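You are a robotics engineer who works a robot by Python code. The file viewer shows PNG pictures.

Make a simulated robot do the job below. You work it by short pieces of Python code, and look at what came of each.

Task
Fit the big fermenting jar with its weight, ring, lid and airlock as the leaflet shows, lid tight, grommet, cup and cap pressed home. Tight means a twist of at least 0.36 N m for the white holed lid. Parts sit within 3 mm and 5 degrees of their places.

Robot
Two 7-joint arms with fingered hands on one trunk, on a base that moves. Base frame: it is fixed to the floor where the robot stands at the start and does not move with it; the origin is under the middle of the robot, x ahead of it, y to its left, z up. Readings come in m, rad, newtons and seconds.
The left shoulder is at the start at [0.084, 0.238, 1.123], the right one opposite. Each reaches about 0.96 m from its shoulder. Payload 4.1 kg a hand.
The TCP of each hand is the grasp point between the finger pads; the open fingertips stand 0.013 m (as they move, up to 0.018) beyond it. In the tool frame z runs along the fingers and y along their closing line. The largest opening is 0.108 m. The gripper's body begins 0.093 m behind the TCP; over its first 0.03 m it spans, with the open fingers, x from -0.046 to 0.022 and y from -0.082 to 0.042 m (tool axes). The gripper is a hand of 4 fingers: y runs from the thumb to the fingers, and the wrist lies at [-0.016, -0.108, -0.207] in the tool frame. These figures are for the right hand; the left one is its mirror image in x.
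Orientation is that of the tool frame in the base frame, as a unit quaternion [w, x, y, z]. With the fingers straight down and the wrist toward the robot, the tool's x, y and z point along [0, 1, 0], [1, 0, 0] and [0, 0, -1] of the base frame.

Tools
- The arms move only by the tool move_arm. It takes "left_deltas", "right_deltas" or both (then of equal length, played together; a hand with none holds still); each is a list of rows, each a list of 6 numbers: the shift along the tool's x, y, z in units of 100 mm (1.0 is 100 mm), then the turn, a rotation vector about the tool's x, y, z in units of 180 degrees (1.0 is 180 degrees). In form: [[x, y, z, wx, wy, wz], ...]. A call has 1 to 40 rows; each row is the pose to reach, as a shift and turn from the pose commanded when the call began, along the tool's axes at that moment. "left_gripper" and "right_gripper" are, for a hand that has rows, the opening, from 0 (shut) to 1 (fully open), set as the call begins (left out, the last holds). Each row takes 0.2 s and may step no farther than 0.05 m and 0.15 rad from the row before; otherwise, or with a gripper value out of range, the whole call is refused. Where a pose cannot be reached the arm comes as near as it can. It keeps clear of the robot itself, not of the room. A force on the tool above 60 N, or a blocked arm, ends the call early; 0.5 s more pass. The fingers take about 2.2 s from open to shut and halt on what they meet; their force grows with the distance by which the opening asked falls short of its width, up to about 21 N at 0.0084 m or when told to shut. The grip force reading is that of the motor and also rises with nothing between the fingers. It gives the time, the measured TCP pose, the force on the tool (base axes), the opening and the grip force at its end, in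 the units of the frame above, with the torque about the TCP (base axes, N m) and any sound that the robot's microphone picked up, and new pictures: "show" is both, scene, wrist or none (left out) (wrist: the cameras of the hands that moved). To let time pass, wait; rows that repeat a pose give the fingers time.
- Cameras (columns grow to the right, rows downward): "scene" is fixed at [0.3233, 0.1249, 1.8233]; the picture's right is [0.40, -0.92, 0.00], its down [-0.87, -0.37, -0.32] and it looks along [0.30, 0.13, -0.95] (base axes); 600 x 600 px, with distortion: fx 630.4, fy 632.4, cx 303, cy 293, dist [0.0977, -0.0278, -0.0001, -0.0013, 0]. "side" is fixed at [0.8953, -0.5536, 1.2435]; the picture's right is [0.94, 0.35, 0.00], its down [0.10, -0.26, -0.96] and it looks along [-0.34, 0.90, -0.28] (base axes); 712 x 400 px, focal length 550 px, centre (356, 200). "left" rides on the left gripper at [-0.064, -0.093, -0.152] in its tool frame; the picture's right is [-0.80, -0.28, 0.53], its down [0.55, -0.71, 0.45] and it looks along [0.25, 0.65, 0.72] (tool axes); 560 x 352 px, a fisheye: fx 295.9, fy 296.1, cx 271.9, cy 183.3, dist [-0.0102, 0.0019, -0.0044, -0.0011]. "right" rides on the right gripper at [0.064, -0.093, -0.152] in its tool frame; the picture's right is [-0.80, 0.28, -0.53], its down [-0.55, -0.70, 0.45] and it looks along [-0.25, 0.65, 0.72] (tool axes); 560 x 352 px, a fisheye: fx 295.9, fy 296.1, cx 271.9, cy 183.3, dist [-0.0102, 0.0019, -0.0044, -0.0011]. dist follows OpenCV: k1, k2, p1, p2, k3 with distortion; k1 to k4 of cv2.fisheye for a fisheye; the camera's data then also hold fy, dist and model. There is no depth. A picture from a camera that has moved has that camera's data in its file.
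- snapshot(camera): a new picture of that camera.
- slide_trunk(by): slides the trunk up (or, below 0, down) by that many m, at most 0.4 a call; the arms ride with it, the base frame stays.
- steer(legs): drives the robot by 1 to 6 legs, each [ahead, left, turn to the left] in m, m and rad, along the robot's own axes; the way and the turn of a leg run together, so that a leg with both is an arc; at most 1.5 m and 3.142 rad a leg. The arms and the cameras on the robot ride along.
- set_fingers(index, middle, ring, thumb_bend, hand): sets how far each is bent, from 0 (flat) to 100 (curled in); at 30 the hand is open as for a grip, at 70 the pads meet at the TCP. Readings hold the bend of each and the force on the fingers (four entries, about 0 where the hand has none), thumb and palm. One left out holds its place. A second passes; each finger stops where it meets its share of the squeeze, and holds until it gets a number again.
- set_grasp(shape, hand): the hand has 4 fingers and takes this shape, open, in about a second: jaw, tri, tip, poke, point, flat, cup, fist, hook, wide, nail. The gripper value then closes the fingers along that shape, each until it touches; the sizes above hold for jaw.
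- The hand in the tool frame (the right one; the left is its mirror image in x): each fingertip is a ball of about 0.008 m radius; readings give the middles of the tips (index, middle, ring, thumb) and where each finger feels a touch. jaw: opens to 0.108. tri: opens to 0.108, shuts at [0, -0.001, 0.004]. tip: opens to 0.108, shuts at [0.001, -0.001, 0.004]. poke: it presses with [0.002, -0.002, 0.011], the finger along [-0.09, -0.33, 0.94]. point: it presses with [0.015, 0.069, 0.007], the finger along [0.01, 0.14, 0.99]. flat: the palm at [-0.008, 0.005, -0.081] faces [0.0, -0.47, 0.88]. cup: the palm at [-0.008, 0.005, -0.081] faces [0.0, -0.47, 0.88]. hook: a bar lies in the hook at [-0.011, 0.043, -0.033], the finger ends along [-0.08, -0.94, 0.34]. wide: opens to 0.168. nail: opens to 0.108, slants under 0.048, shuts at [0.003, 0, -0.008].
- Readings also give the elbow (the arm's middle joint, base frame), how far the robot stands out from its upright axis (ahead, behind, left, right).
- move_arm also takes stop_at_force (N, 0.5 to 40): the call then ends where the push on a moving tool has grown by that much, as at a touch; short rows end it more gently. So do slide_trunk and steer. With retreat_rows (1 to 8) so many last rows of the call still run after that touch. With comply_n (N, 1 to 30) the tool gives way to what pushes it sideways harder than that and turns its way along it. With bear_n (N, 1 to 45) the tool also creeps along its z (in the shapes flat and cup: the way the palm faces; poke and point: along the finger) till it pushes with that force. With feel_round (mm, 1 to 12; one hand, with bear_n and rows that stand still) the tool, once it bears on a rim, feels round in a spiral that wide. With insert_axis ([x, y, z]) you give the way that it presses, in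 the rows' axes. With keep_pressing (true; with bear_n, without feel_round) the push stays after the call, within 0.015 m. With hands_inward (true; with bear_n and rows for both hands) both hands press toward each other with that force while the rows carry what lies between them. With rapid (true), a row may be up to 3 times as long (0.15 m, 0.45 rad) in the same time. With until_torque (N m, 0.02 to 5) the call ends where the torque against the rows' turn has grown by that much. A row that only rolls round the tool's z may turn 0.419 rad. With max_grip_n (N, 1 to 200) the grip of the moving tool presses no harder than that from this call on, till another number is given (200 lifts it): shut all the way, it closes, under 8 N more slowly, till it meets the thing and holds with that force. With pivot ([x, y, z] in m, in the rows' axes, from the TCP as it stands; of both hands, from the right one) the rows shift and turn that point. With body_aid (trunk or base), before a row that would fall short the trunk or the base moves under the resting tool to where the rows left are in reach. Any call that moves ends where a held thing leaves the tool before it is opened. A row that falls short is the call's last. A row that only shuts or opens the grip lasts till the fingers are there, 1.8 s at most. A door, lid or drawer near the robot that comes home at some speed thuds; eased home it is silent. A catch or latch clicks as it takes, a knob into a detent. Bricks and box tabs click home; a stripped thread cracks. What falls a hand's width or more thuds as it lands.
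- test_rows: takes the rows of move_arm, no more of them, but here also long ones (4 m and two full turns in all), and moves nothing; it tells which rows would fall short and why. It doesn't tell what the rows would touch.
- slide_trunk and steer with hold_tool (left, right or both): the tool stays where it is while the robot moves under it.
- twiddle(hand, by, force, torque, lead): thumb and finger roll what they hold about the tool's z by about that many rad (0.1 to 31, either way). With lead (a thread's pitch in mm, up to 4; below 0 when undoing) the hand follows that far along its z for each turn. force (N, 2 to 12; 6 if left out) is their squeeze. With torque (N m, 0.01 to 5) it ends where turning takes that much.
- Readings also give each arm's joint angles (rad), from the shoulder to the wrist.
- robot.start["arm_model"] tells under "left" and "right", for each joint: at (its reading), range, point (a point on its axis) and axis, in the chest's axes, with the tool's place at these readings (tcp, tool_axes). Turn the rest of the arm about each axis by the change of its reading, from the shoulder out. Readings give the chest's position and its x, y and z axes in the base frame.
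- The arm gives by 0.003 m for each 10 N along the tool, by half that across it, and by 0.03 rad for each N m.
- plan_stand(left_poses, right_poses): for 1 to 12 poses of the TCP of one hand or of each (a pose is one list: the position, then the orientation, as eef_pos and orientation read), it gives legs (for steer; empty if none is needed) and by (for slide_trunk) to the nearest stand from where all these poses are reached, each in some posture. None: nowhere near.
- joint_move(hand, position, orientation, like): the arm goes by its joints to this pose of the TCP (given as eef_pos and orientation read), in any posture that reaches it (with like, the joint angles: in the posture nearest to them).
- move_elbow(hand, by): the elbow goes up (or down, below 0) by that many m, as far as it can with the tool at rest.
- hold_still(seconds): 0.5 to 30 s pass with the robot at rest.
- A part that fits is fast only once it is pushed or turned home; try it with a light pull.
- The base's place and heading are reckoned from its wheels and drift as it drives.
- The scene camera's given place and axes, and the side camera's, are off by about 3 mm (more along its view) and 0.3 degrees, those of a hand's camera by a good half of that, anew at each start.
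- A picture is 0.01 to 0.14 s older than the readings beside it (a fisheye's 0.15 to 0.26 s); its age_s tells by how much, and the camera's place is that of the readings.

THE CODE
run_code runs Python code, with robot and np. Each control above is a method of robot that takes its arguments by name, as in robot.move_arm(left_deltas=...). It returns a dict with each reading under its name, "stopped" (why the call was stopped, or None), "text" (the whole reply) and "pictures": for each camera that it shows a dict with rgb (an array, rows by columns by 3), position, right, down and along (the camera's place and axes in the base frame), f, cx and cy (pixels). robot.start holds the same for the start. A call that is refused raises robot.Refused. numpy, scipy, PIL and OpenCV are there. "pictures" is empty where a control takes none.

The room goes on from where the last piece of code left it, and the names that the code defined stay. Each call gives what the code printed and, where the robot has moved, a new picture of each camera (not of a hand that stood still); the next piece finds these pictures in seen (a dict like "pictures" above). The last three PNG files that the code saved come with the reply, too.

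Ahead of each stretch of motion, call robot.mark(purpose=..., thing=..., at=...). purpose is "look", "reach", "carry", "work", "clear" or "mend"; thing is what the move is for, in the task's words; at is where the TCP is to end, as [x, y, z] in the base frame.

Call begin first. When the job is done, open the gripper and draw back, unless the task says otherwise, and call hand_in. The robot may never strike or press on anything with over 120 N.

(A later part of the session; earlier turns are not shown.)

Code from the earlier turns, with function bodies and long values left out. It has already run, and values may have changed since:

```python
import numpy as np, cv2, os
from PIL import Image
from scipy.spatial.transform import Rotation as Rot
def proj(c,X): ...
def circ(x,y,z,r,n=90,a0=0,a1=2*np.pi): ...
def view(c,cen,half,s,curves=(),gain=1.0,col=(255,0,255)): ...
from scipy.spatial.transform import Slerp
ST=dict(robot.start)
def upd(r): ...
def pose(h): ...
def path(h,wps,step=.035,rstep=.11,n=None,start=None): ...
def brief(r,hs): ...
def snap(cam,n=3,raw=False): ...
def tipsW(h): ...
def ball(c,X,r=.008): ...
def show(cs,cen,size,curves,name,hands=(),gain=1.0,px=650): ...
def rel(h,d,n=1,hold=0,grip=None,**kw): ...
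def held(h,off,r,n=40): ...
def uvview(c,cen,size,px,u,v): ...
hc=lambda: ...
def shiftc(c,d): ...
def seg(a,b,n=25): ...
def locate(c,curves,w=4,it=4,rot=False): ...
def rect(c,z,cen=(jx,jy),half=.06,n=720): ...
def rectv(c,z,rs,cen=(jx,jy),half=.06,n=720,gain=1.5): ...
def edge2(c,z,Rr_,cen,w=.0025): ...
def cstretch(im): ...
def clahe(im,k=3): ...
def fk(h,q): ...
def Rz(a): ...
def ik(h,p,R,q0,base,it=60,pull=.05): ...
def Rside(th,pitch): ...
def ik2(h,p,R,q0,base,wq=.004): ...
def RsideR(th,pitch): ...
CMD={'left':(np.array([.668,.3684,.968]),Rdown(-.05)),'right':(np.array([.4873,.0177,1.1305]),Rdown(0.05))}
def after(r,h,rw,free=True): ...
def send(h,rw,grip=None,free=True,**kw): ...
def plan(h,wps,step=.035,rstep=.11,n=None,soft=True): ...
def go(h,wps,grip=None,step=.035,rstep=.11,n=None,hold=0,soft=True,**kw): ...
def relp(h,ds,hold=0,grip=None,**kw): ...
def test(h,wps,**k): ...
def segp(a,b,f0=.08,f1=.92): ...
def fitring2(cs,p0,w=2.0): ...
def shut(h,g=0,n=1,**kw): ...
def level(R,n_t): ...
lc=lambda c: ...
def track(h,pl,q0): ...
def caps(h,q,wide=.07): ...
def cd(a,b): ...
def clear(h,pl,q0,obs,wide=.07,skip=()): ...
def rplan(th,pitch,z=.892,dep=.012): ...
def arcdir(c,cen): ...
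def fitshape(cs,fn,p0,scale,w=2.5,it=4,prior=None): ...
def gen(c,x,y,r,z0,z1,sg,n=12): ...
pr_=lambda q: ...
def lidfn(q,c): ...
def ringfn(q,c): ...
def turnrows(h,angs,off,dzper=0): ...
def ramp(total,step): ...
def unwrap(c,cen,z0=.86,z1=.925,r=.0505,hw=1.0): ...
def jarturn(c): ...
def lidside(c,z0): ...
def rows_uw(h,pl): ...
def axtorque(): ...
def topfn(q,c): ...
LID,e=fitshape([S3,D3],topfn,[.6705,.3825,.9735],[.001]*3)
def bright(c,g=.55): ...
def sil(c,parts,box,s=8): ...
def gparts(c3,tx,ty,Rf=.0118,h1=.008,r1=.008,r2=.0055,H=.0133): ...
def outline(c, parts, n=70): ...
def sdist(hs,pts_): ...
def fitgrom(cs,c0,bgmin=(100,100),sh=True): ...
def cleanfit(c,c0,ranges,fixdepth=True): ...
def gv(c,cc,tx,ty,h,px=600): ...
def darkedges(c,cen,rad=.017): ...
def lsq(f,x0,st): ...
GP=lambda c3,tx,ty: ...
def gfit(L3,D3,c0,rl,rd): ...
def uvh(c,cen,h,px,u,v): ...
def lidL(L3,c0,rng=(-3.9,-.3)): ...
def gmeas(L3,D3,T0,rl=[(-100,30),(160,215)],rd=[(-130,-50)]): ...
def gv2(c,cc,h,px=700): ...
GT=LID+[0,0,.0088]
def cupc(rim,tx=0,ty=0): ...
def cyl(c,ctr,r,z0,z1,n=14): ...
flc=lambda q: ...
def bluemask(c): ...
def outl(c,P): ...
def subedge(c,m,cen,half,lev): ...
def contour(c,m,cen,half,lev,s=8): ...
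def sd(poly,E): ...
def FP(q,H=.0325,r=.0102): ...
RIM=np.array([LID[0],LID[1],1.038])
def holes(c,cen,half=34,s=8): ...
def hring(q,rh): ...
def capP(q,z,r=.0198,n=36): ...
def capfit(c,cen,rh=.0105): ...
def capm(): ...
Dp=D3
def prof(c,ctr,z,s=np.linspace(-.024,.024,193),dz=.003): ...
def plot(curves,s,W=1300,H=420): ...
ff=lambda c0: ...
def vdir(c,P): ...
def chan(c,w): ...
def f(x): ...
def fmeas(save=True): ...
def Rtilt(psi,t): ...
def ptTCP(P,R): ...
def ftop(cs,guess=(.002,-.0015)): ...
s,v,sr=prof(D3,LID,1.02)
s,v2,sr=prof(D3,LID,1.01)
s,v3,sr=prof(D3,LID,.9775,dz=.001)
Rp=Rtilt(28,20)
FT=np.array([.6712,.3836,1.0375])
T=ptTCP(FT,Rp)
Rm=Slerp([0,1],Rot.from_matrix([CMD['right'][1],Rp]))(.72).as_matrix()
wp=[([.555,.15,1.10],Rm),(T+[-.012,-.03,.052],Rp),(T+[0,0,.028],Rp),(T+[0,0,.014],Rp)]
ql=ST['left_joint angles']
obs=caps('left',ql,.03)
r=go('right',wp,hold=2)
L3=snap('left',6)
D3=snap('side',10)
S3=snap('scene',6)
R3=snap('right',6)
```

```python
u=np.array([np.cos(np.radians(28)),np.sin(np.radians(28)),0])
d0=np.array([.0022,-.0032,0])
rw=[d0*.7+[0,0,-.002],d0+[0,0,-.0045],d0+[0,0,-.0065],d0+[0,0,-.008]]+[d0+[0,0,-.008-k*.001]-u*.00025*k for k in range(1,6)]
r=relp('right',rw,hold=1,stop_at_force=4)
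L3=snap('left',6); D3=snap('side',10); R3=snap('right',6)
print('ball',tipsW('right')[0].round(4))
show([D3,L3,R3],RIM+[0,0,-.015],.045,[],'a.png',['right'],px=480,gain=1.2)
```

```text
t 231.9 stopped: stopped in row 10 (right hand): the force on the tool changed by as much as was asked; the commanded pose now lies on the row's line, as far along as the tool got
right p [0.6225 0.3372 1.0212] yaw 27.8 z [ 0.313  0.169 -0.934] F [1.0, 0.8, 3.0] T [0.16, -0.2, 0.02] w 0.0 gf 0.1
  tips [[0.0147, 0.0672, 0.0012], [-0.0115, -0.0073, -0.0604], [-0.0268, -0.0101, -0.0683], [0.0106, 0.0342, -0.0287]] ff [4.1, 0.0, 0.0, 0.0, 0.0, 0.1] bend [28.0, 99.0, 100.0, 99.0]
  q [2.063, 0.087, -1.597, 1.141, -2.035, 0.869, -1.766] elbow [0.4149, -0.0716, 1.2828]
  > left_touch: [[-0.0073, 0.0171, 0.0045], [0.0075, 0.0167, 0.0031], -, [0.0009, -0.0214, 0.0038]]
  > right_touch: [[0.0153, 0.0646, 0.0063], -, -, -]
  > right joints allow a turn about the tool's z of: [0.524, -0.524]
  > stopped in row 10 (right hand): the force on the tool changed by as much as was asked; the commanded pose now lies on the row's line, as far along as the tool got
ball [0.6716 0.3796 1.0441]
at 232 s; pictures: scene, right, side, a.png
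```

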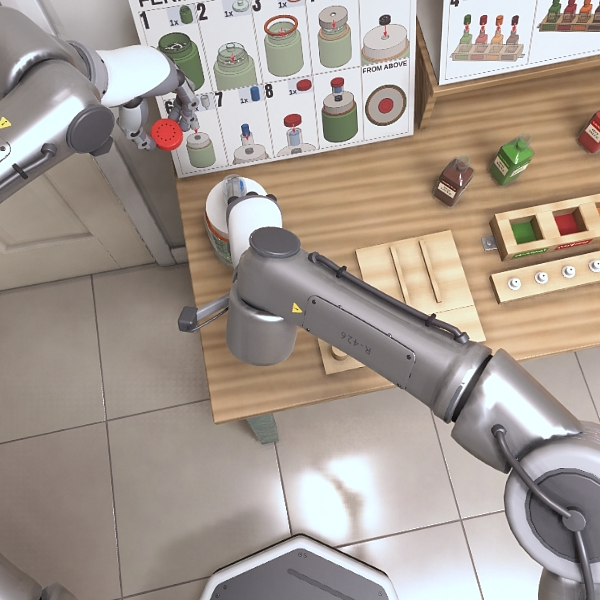

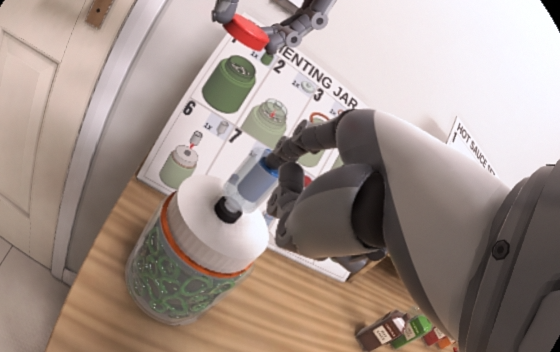

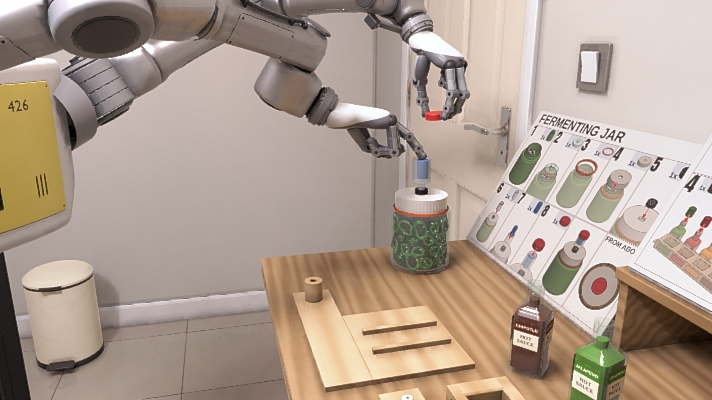

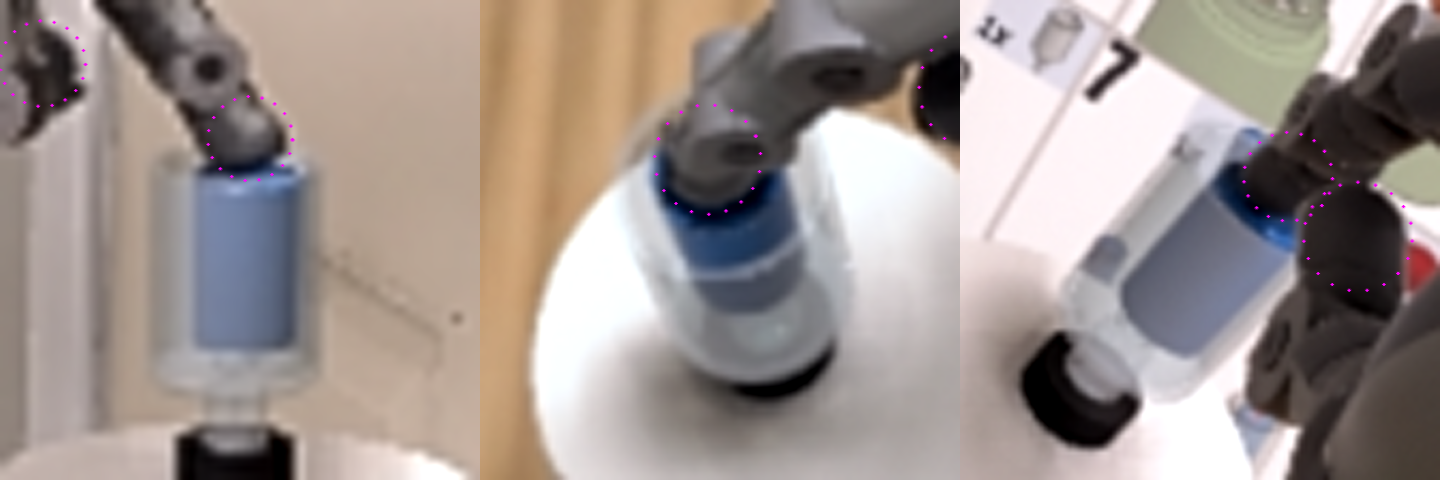

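```python
def lookf(n=8):
    global L3,D3,R3,S3
    L3=snap('left',n); D3=snap('side',2*n); R3=snap('right',n)
    ims=[view(D3,RIM+[0,0,-.022],26,9.2,[],1.5)[:478,:478],view(L3,RIM+[0,0,-.022],42,5.7,[],1.3)[:478,:478],view(R3,RIM+[0,0,-.022],48,5,[],1.3)[:478,:478]]
    return np.hstack(ims)
im0=lookf()
d=np.array([-.0026,.0016,0])
r=relp('right',[[0,0,.0005],d*.25+[0,0,.0006],d*.5+[0,0,.0006],d*.75+[0,0,.0006],d+[0,0,.0006]],hold=2)
im1=lookf(); print('ball',tipsW('right')[0].round(4))
Image.fromarray(np.vstack([im0,im1])).save('a.png')
```

```text
t 233.8 stopped: None
right p [0.6195 0.3393 1.0214] yaw 27.9 z [ 0.312  0.168 -0.935] F [-0.4, 0.1, 2.7] T [0.16, -0.12, -0.02] w 0.0 gf 0.1
  tips [[0.0146, 0.0683, 0.0002], [-0.0115, -0.0073, -0.0604], [-0.0268, -0.0101, -0.0683], [0.0106, 0.0342, -0.0287]] ff [2.7, 0.0, 0.0, 0.0, 0.0, 0.0] bend [27.0, 99.0, 100.0, 99.0]
  q [2.066, 0.086, -1.597, 1.141, -2.032, 0.874, -1.766] elbow [0.4132, -0.0733, 1.2844]
  > left_mean force: [0.23, -0.23, 0.22]
  > left_touch: [[-0.0071, 0.0171, 0.004], [0.0054, 0.016, 0.0041], -, [0.0007, -0.0219, 0.0038]]
  > right_mean force: [0.0, -0.09, 3.05]
  > right_touch: [[0.015, 0.0661, 0.0063], -, -, -]
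  > right joints allow a turn about the tool's z of: [0.349, -0.524]
  meas-cmd right [-0.4  0.5 -0.4] rot [-0.002  0.001  0.003]
ball [0.6691 0.3821 1.0455]
at 234 s; pictures: scene, side, a.png
```

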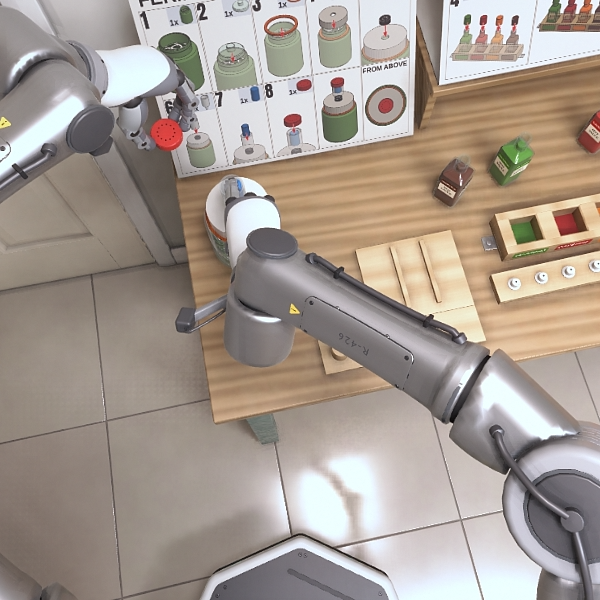

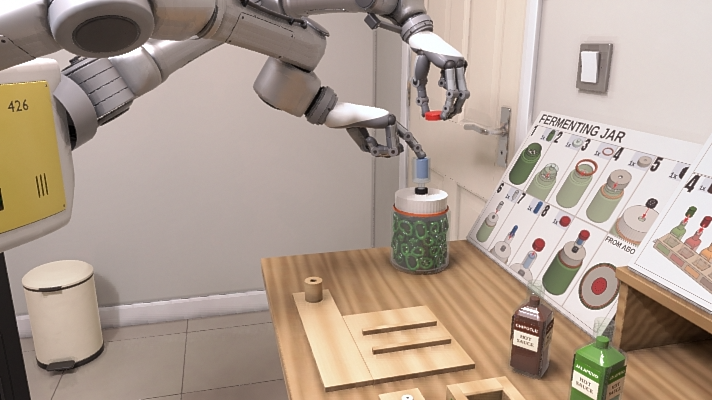

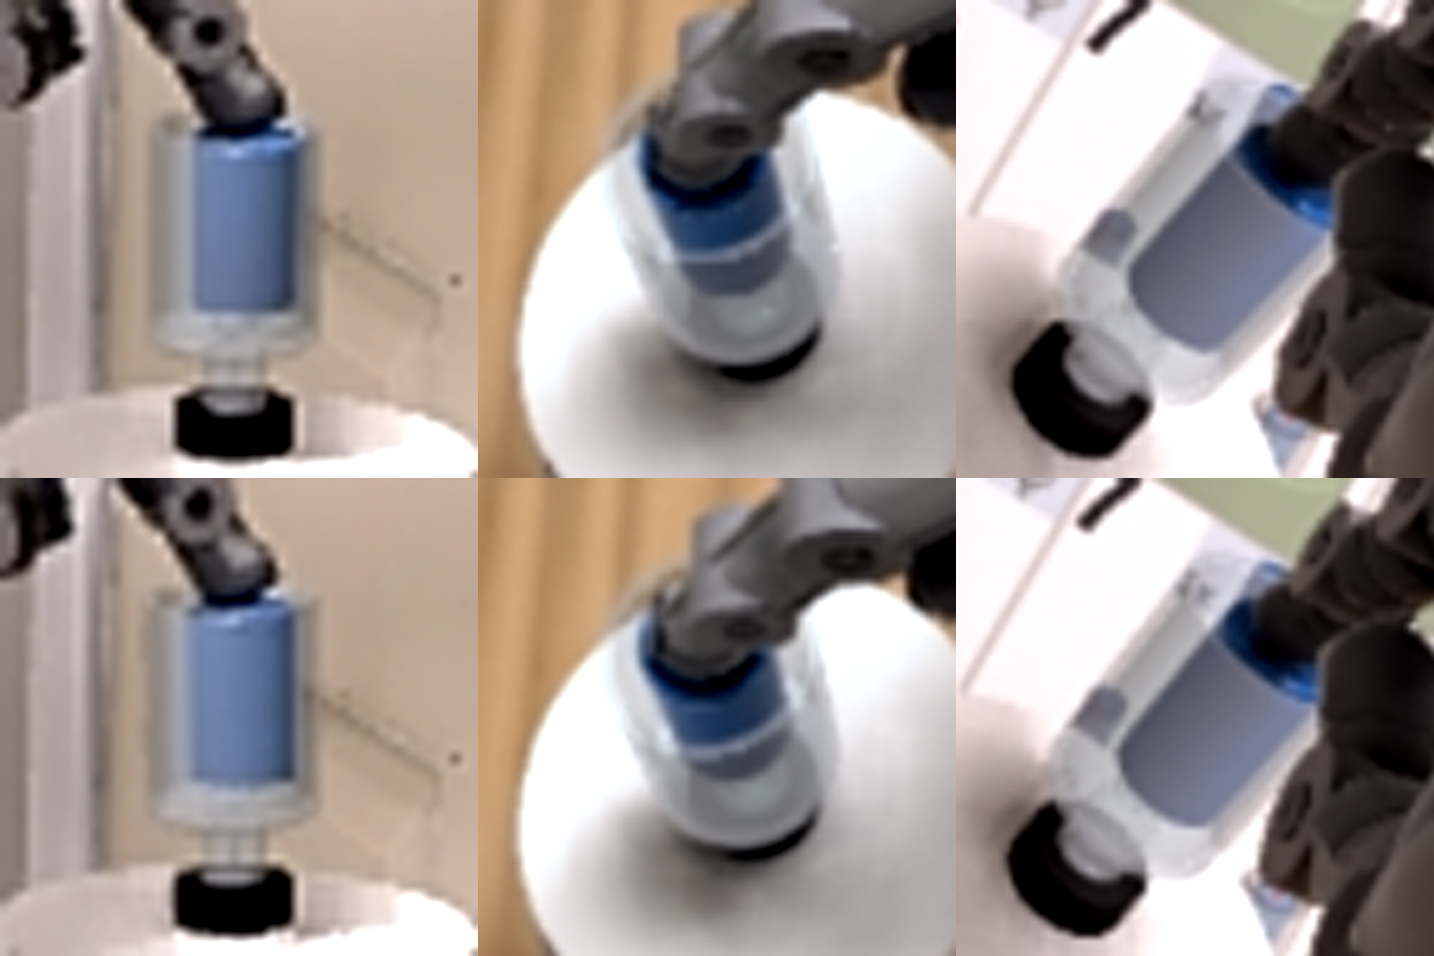

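```python
e_=np.array([-.85,.52,0])
r=relp('right',[e_*.001+[0,0,.0008],e_*.002+[0,0,.001],e_*.003+[0,0,.0011]],hold=2)
im2=lookf(); print('ball',tipsW('right')[0].round(4))
Image.fromarray(np.vstack([im1,im2])).save('a.png')
```

```text
t 235.3 stopped: None
right p [0.6178 0.341  1.0225] yaw 27.9 z [ 0.312  0.168 -0.935] F [0.3, 0.6, 3.1] T [0.19, -0.16, -0.01] w 0.0 gf 0.1
  tips [[0.0146, 0.0683, 0.0002], [-0.0115, -0.0073, -0.0604], [-0.0268, -0.0101, -0.0683], [0.0106, 0.0342, -0.0287]] ff [3.4, 0.0, 0.1, 0.1, 0.0, 0.1] bend [27.0, 99.0, 100.0, 99.0]
  q [2.068, 0.079, -1.595, 1.14, -2.032, 0.876, -1.763] elbow [0.4116, -0.0713, 1.2862]
  > left_mean force: [0.04, -0.09, -0.07]
  > left_touch: [[-0.0074, 0.0167, 0.0033], [0.0072, 0.0157, 0.0038], -, [0.0003, -0.0206, 0.0035]]
  > right_mean force: [0.08, -0.35, 3.24]
  > right_touch: [[0.0143, 0.0664, 0.0062], -, -, -]
  > right joints allow a turn about the tool's z of: [0.349, -0.524]
  meas-cmd right [ 0.6  0.5 -0.3] rot [-0.002  0.001  0.002]
ball [0.6674 0.3838 1.0466]
at 235 s; pictures: scene, side, a.png
```

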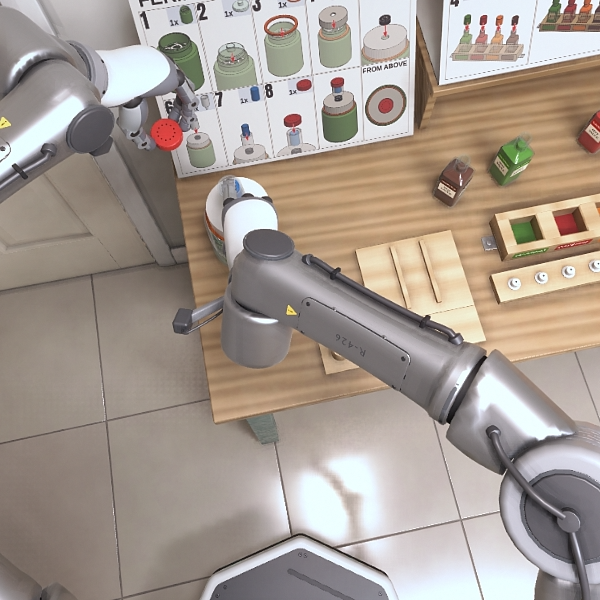

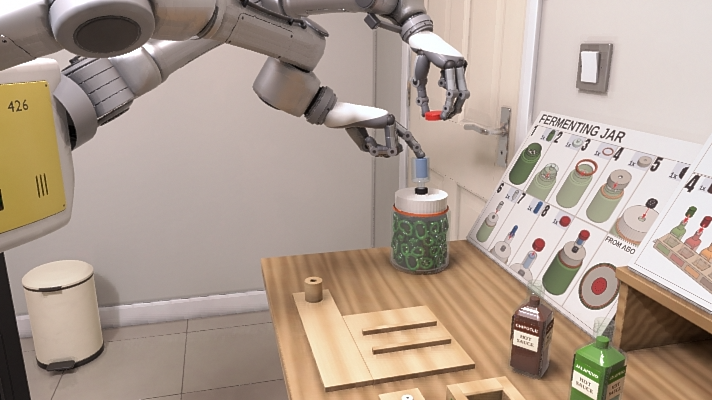

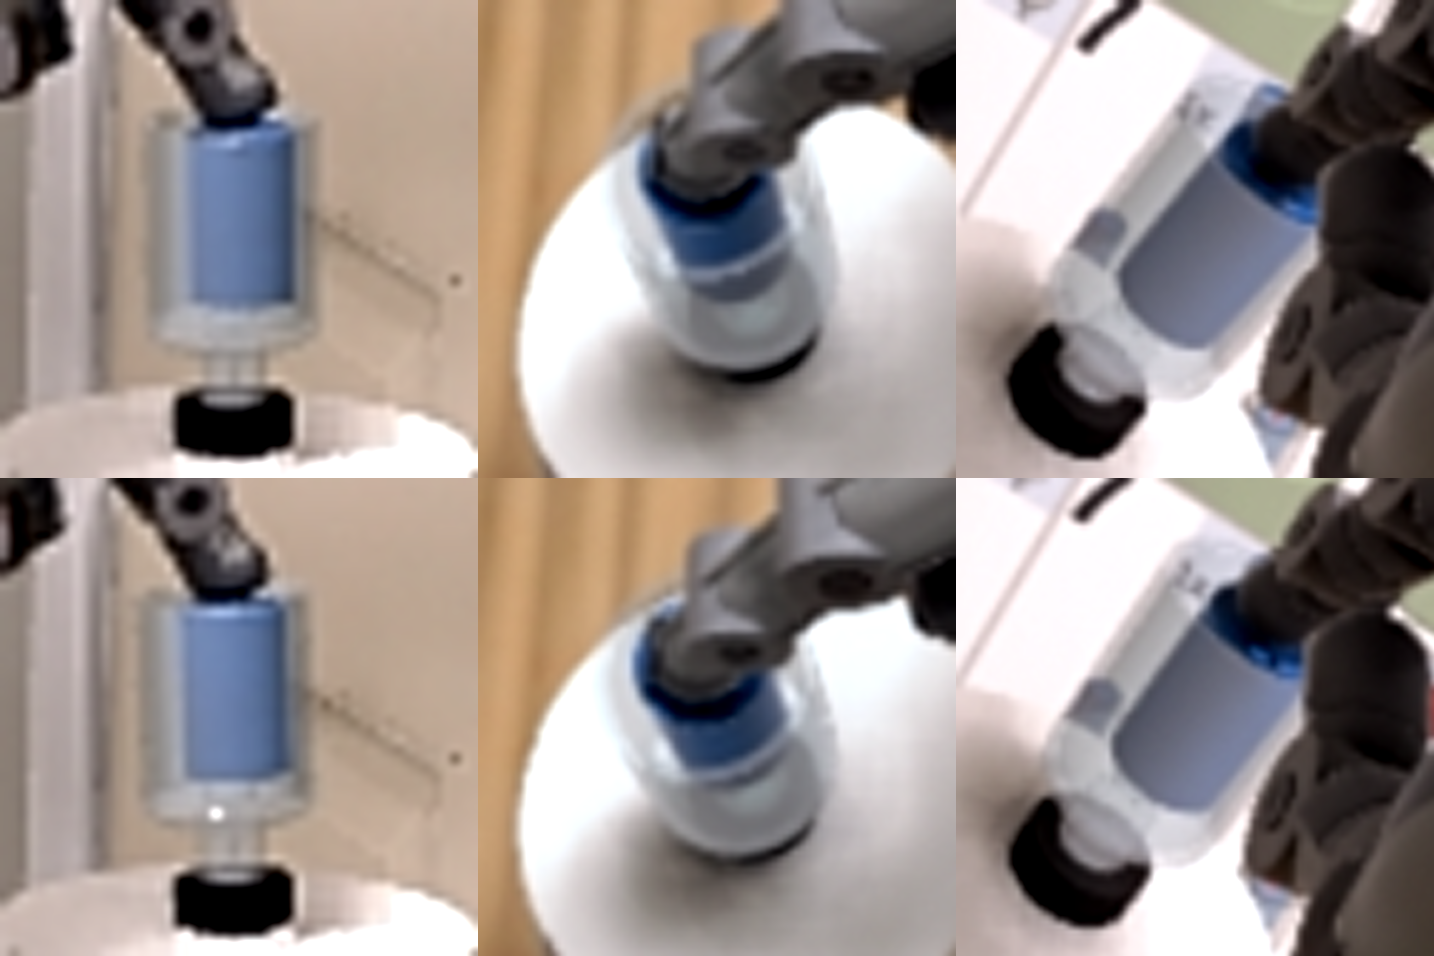

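```python
r=relp('right',[e_*.001+[0,0,.0007],e_*.002+[0,0,.001],e_*.003+[0,0,.0011]],hold=2)
im3=lookf(); print('ball',tipsW('right')[0].round(4))
Image.fromarray(np.vstack([im2,im3])).save('a.png')
```

```text
t 236.8 stopped: None
right p [0.614  0.3419 1.0228] yaw 27.9 z [ 0.312  0.168 -0.935] F [-0.4, 0.1, 3.2] T [0.13, -0.12, 0.0] w 0.1037 gf 0.0
  tips [[0.015, 0.0679, -0.0002], [-0.0115, -0.0073, -0.0604], [-0.0268, -0.0101, -0.0683], [0.0106, 0.0342, -0.0287]] ff [2.8, 0.0, 0.0, 0.0, 0.0, 0.1] bend [28.0, 99.0, 100.0, 99.0]
  q [2.072, 0.079, -1.593, 1.147, -2.032, 0.881, -1.756] elbow [0.4085, -0.0672, 1.2911]
  > left_mean force: [0.23, 0.09, -0.12]
  > left_touch: [[-0.0067, 0.0167, 0.0041], [0.0069, 0.0163, 0.0036], -, [0.0006, -0.0214, 0.0037]]
  > right_mean force: [0.13, -0.17, 3.08]
  > right_touch: [[0.0142, 0.0662, 0.0059], -, -, -]
  > right joints allow a turn about the tool's z of: [0.349, -0.524]
  meas-cmd right [-0.8 -0.3 -1. ] rot [-0.001  0.     0.001]
ball [0.663  0.3849 1.0471]
at 237 s; pictures: scene, right, side, a.png
```

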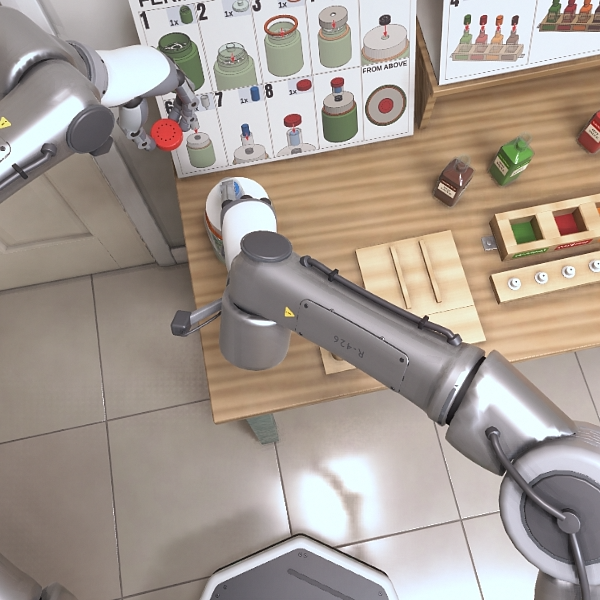

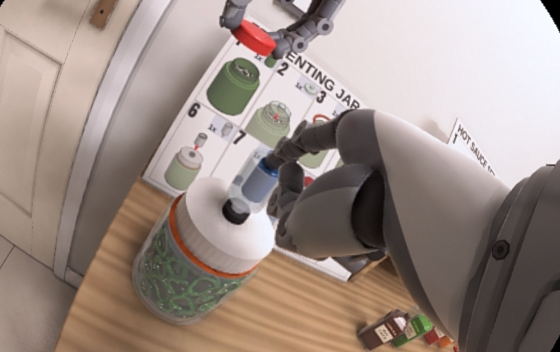

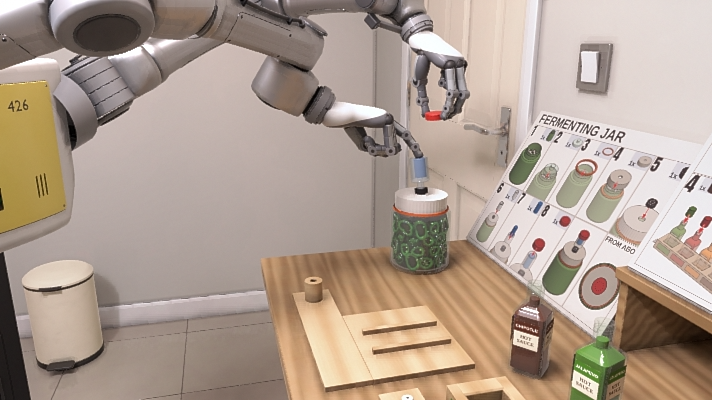

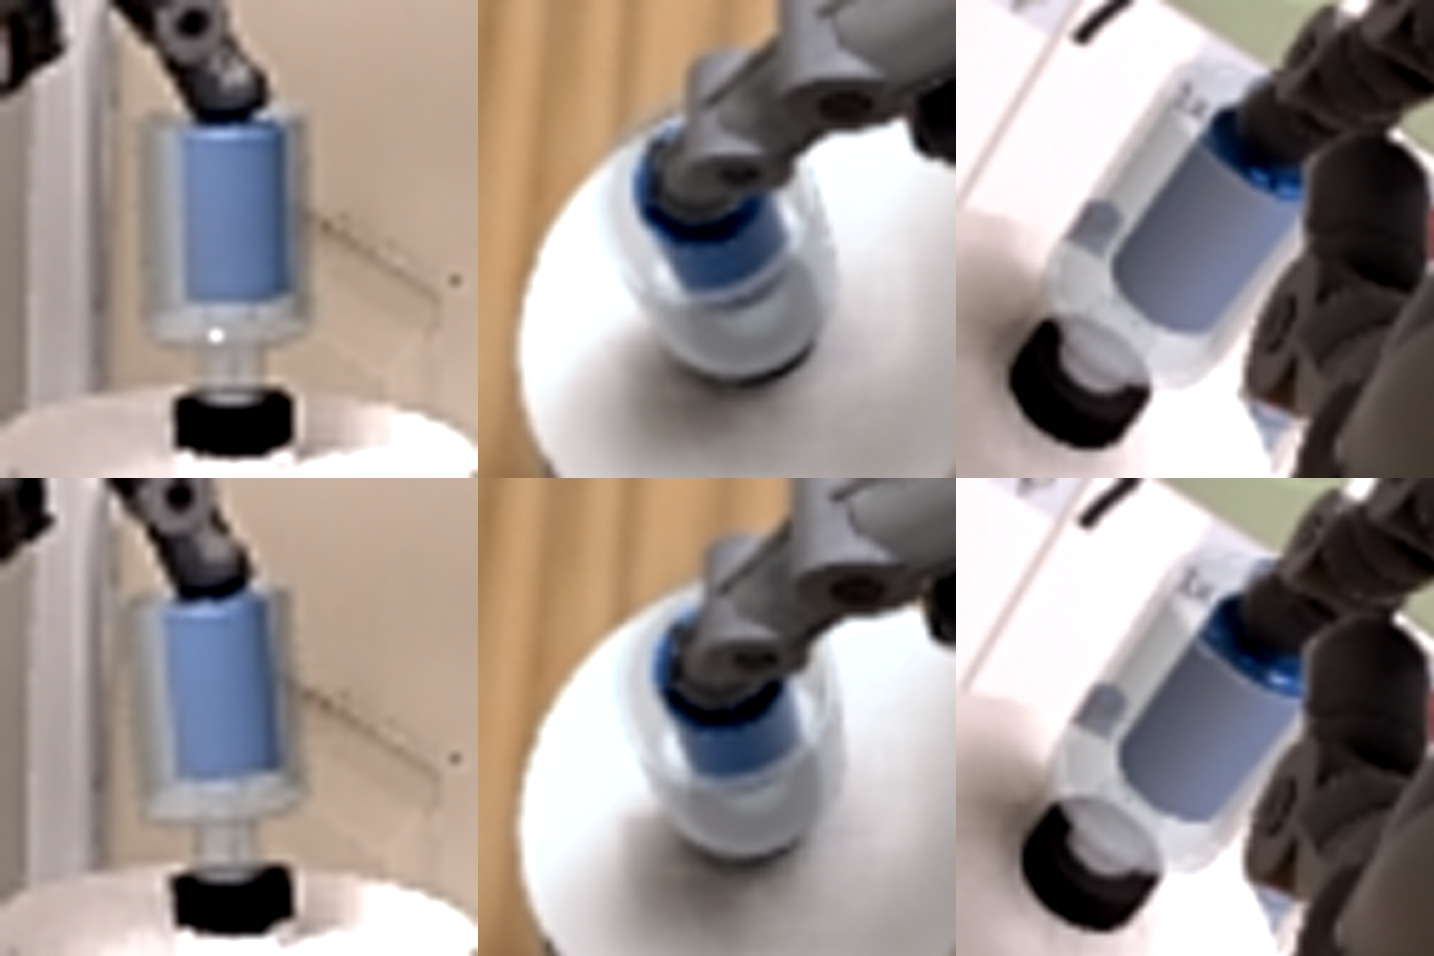

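```python
D3=snap('side',20); R3=snap('right',10)
a=view(D3,GT+[0,0,.003],16,21.8,[],1.2); b=view(R3,GT+[0,0,.003],26,13.4,[],1.0)
b=np.clip((b/255.)**.55*255,0,255).astype(np.uint8)
Image.fromarray(np.hstack([a[:690,:690],b[:690,:690]])).save('a.png')
a=view(Dp,GT+[0,0,.003],16,21.8,[],1.2)
Image.fromarray(np.hstack([a[:690,:690],cv2.resize(np.clip((im0[280:478,960:1160]/255.)**.55*255,0,255).astype(np.uint8),(690,690),interpolation=cv2.INTER_CUBIC)])).save('b.png')
```

```text
at 237 s; pictures: a.png, b.png
```

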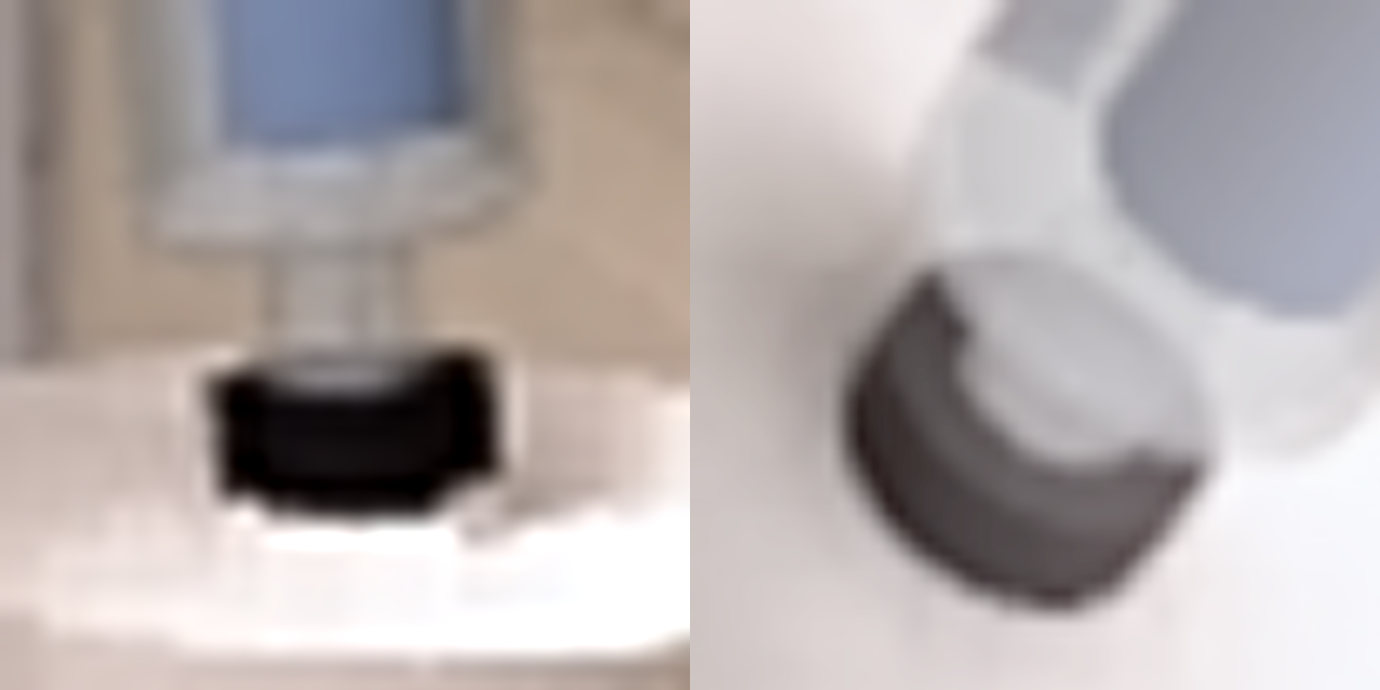

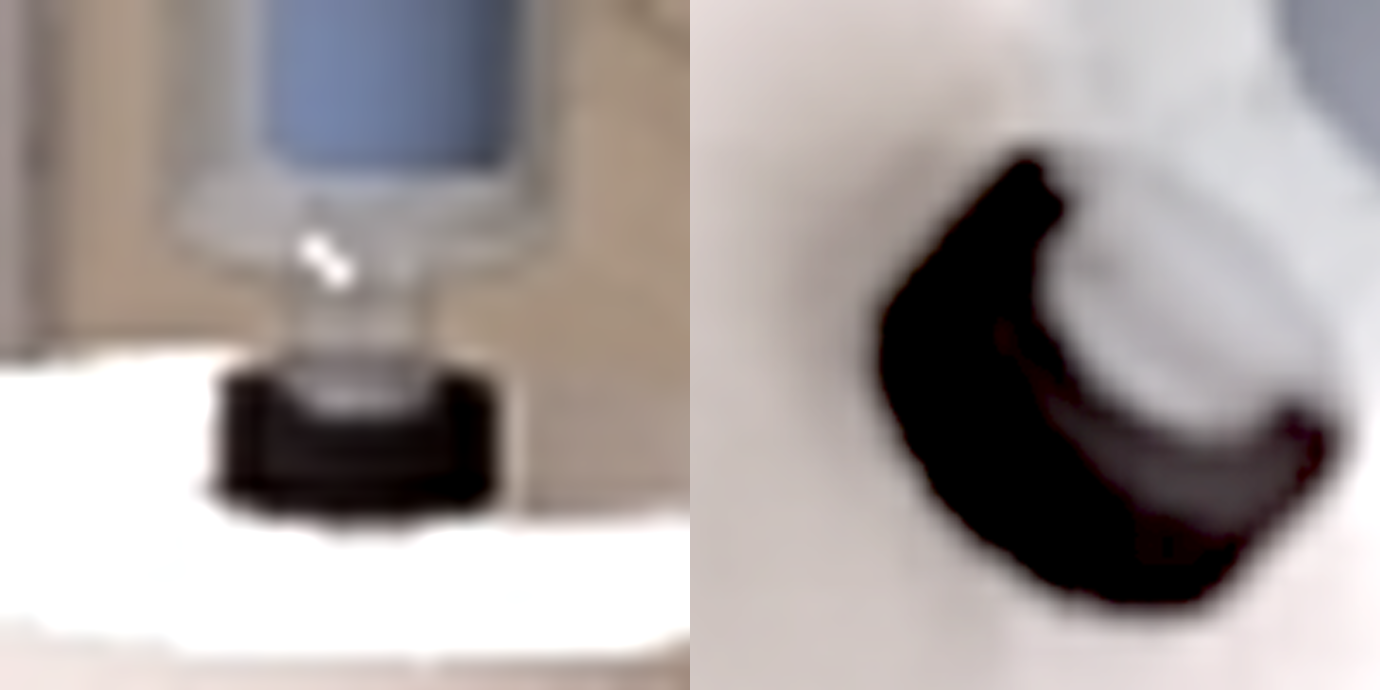

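```python
robot.mark(purpose='mend',thing='grommet',at=[0.6222,0.3375,1.018])
d=np.array([.0077,-.0047,-.0026])*.85
r=relp('right',[d*k for k in (.15,.35,.55,.75,.9,1)],hold=2)
im4=lookf(); print('ball',tipsW('right')[0].round(4))
Image.fromarray(np.vstack([im0,im4])).save('a.png')
def cupprof(name='b.png'):
    Y=[]
    for z in (1.03,1.018,1.006):
        s,v,sr=prof(D3,LID,z,dz=.002); Y.append(v@[.3,.6,.1])
    s,v,sr=prof(D3,LID,.9785,dz=.001); Y.append(v@[.3,.6,.1]*.25+130)
    Image.fromarray(plot(Y,s)).save(name)
cupprof()
```

```text
t 238.9 stopped: None
right p [0.6209 0.3383 1.0223] yaw 27.9 z [ 0.312  0.168 -0.935] F [-0.3, 0.5, 2.2] T [0.15, -0.15, -0.01] w 0.1037 gf 0.1
  tips [[0.0148, 0.0673, 0.0003], [-0.0115, -0.0073, -0.0604], [-0.0268, -0.0101, -0.0683], [0.0106, 0.0342, -0.0287]] ff [3.0, 0.0, 0.0, 0.0, 0.0, 0.1] bend [28.0, 99.0, 100.0, 99.0]
  q [2.065, 0.086, -1.597, 1.138, -2.032, 0.871, -1.77] elbow [0.4153, -0.0714, 1.2869]
  > left_mean force: [-0.03, -0.25, 0.02]
  > left_touch: [[-0.0078, 0.0167, 0.0033], [0.0059, 0.0163, 0.0044], -, [0.001, -0.0202, 0.0037]]
  > right_mean force: [0.05, -0.16, 2.98]
  > right_touch: [[0.0151, 0.0656, 0.0048], -, -, -]
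  > right joints allow a turn about the tool's z of: [0.524, -0.524]
  meas-cmd right [-0.3  0.2  0.9] rot [-0.001  0.     0.001]
ball [0.6696 0.3809 1.0459]
at 239 s; pictures: scene, right, side, a.png, b.png
```

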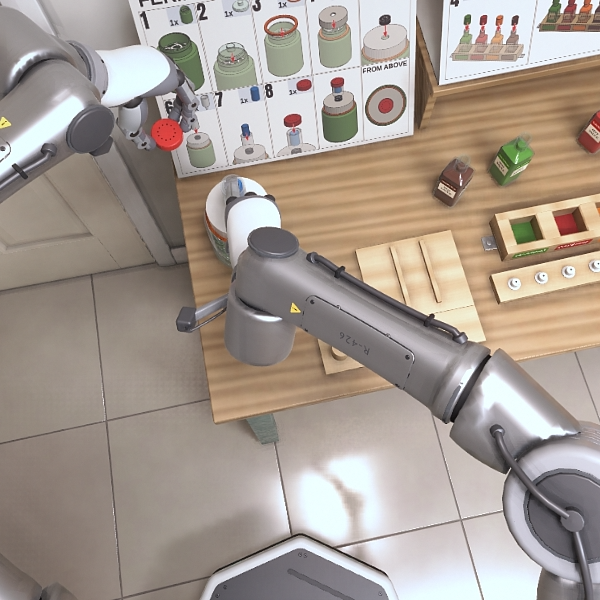

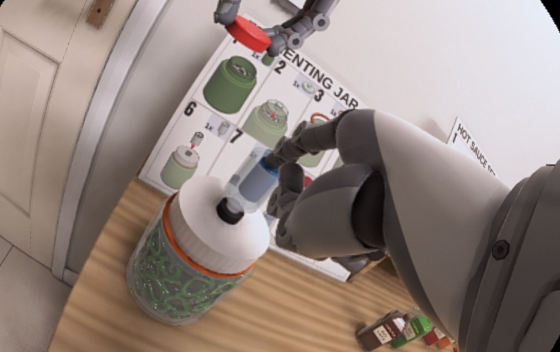

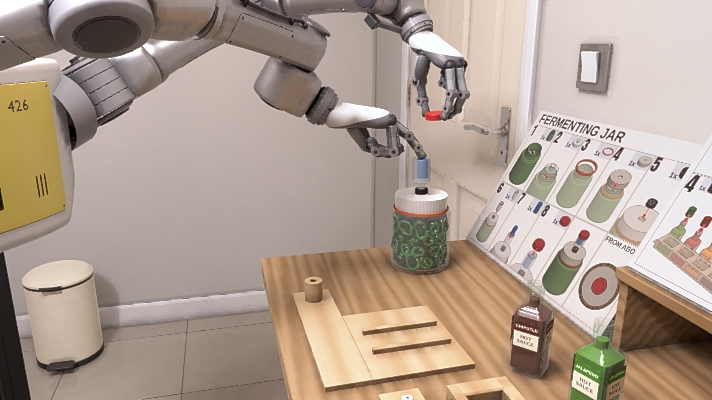

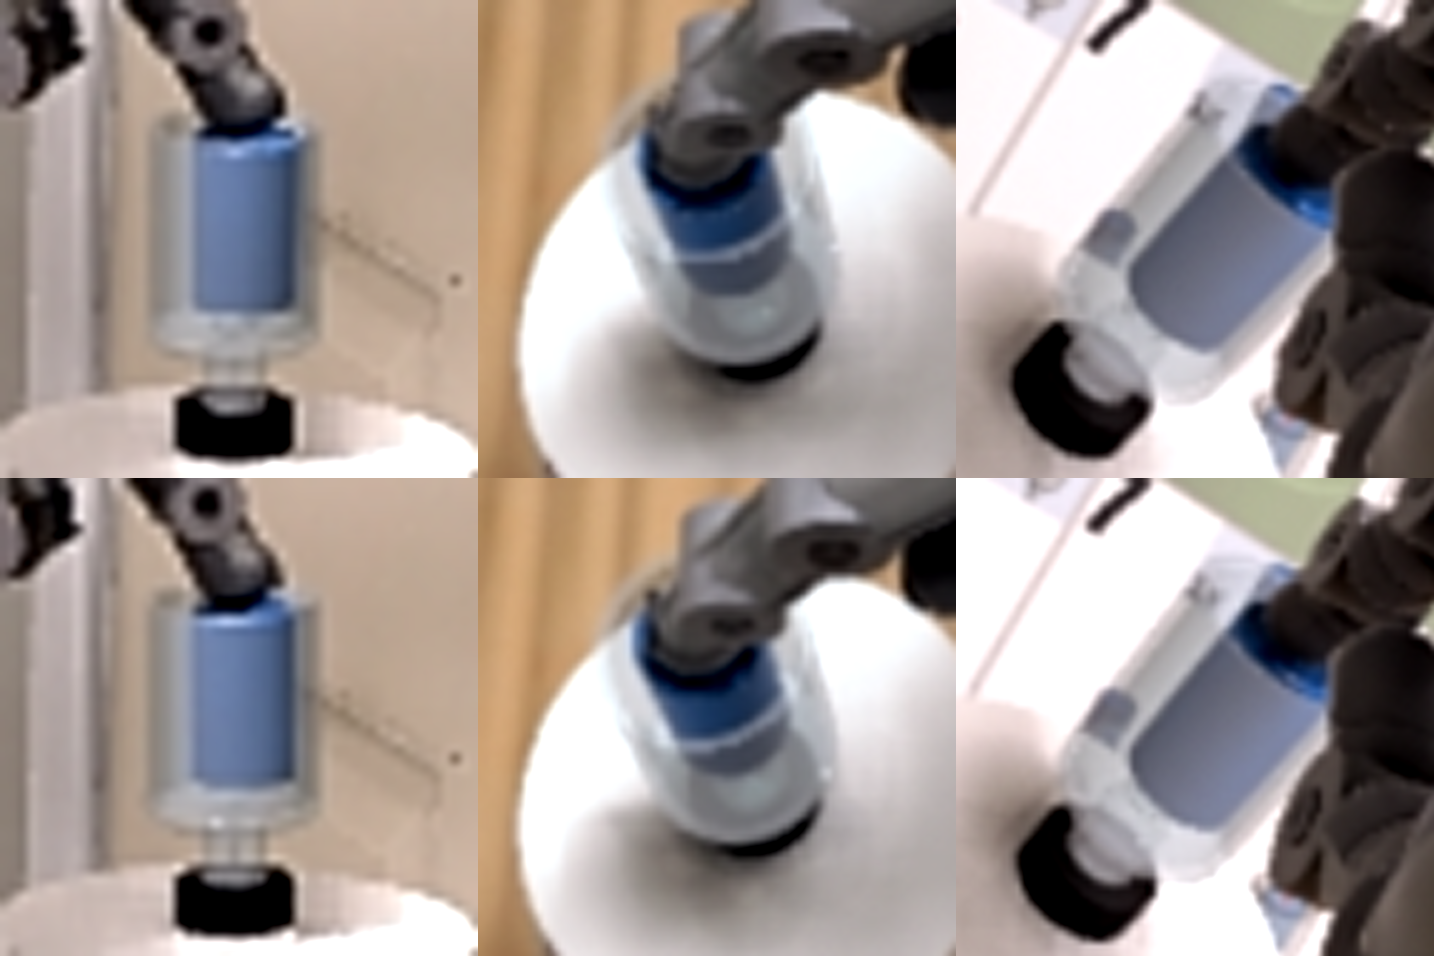

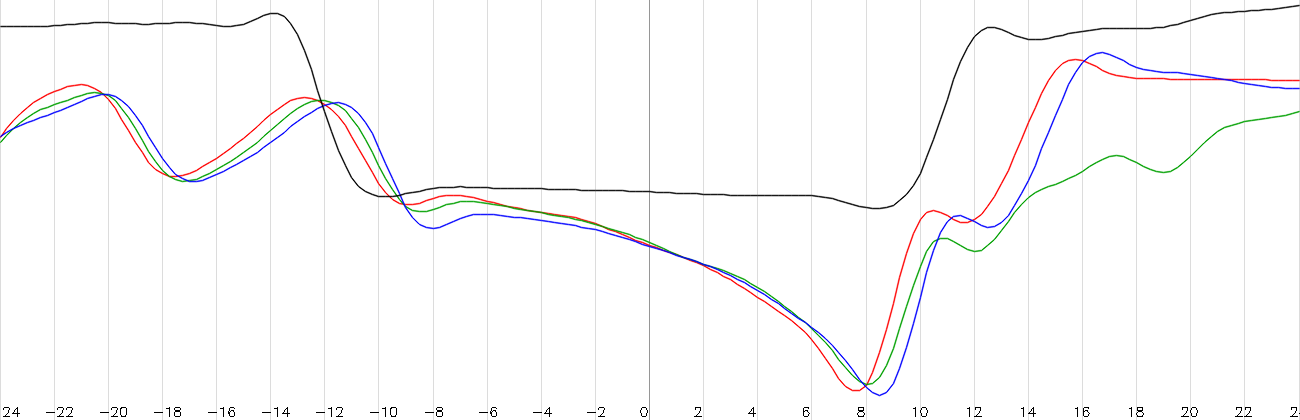

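```python
def cupprofs(name='b.png'):
    ims=[]
    for c in (D3,R3):
        Y=[]
        for z in (1.026,1.016,1.006):
            s,v,sr=prof(c,LID,z,dz=.002); Y.append(v@[.3,.6,.1])
        s,v,sr=prof(c,LID,.9785,dz=.001); Y.append(v@[.3,.6,.1]*.25+130)
        ims.append(plot(Y,s,H=330)); print(c['name'],'right dir',sr.round(3))
    Image.fromarray(np.vstack(ims)).save(name)
R3=snap('right',12); cupprofs()
def rect(c,ctr=LID,z0=.968,z1=1.056,w=.028,k=8000):
    d=np.array(ctr[:2])-np.asarray(c['position'])[:2]; d/=np.linalg.norm(d); sr=np.array([d[1],-d[0]])
    s=np.arange(-w,w,1/k); z=np.arange(z1,z0,-1/k); S,Z=np.meshgrid(s,z)
    P=np.c_[np.array(ctr[:2])+S.reshape(-1,1)*sr,Z.ravel()]; uv=proj(c,P).astype(np.float32)
    im=cv2.remap(c['rgb'],uv[:,0].reshape(S.shape),uv[:,1].reshape(S.shape),cv2.INTER_CUBIC).astype(float)
    im=np.clip((im-170)*1.8+150,0,255).astype(np.uint8)
    for x in (-.0168,0,.0168): im[::6,int((x+w)*k)]=(255,0,255)
    return im
Image.fromarray(np.hstack([rect(D3),rect(R3),rect(L3)])).save('a.png')
```

```text
side right dir [0.972 0.234]
right right dir [ 0.266 -0.964]
at 239 s; pictures: b.png, a.png
```

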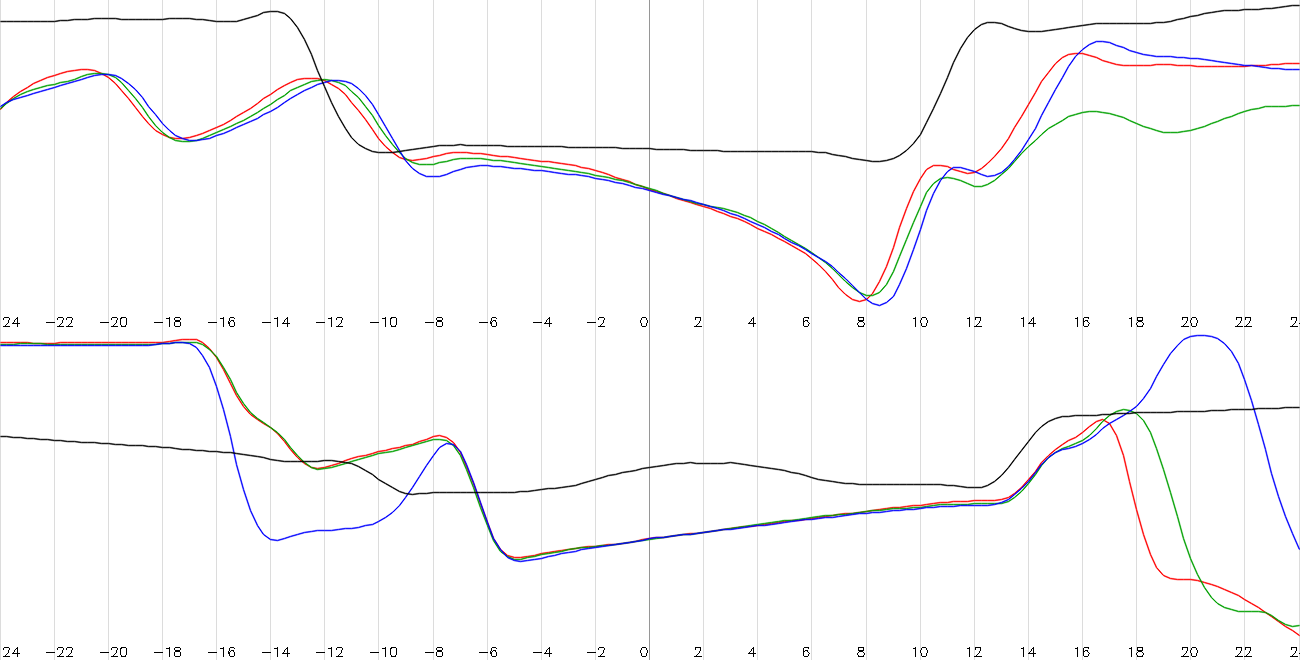

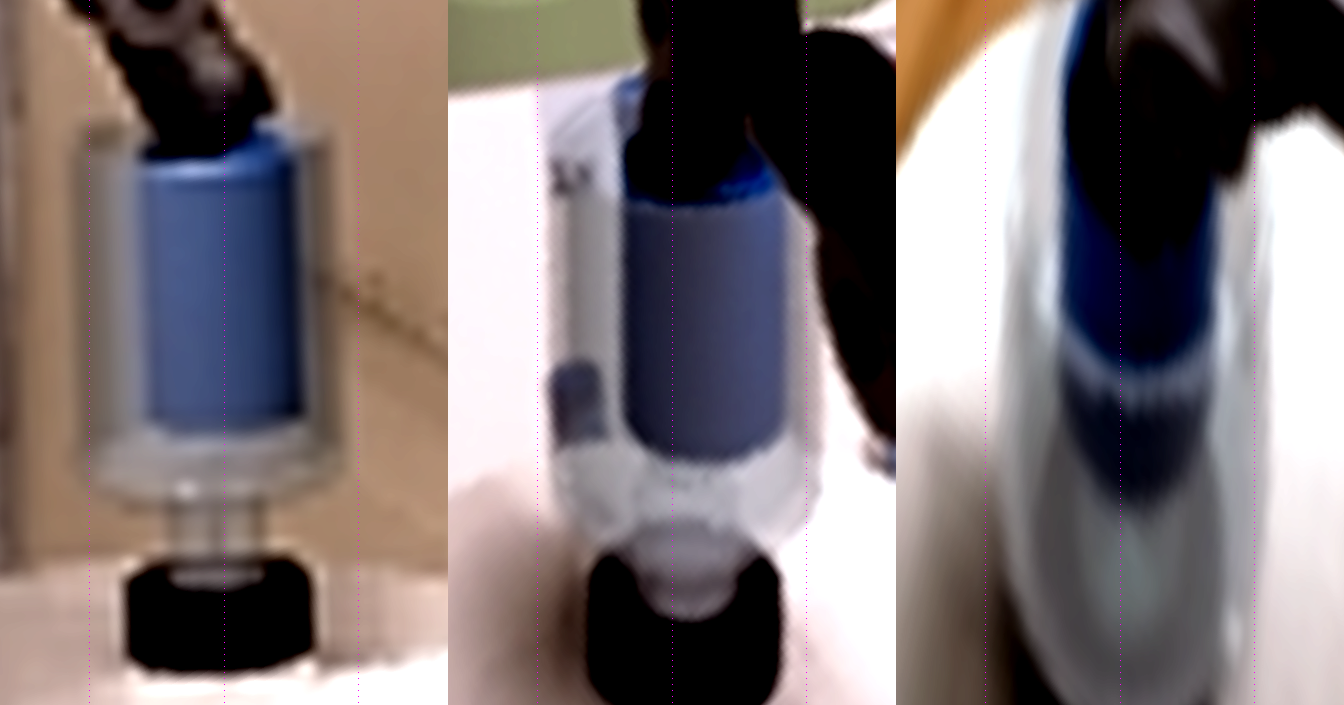

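```python
r=relp('right',[[.0002*k,0,-.001*k] for k in (1,2,3,4,5,6)],hold=2)
im5=lookf(); print('ball',tipsW('right')[0].round(4))
Image.fromarray(np.hstack([rect(D3),rect(R3)])).save('a.png'); cupprofs()
```

```text
t 241.0 stopped: None
right p [0.6215 0.3371 1.0176] yaw 27.8 z [ 0.318  0.178 -0.931] F [-0.3, -0.8, 8.5] T [0.36, -0.41, -0.01] w 0.0 gf 0.1
  tips [[0.0157, 0.0696, -0.0014], [-0.0115, -0.0073, -0.0604], [-0.0268, -0.0101, -0.0683], [0.0106, 0.0342, -0.0287]] ff [8.3, 0.0, 0.0, 0.0, 0.0, 0.0] bend [27.0, 99.0, 100.0, 99.0]
  q [2.059, 0.084, -1.604, 1.145, -2.054, 0.864, -1.745] elbow [0.4147, -0.0728, 1.2856]
  > left_mean force: [-0.35, -0.1, -0.12]
  > left_touch: [[-0.0074, 0.0182, 0.0035], [0.0068, 0.0163, 0.0028], -, [0.0011, -0.0211, 0.0029]]
  > right_mean force: [-0.59, -0.29, 7.67]
  > right_touch: [[0.0148, 0.0672, 0.004], -, -, -]
  > right joints allow a turn about the tool's z of: [0.524, -0.524]
  meas-cmd right [-0.8 -1.1  2. ] rot [ 0.01  -0.006  0.001]
ball [0.671  0.3809 1.0444]
side right dir [0.972 0.234]
right right dir [ 0.273 -0.962]
at 241 s; pictures: scene, right, side, a.png, b.png
```

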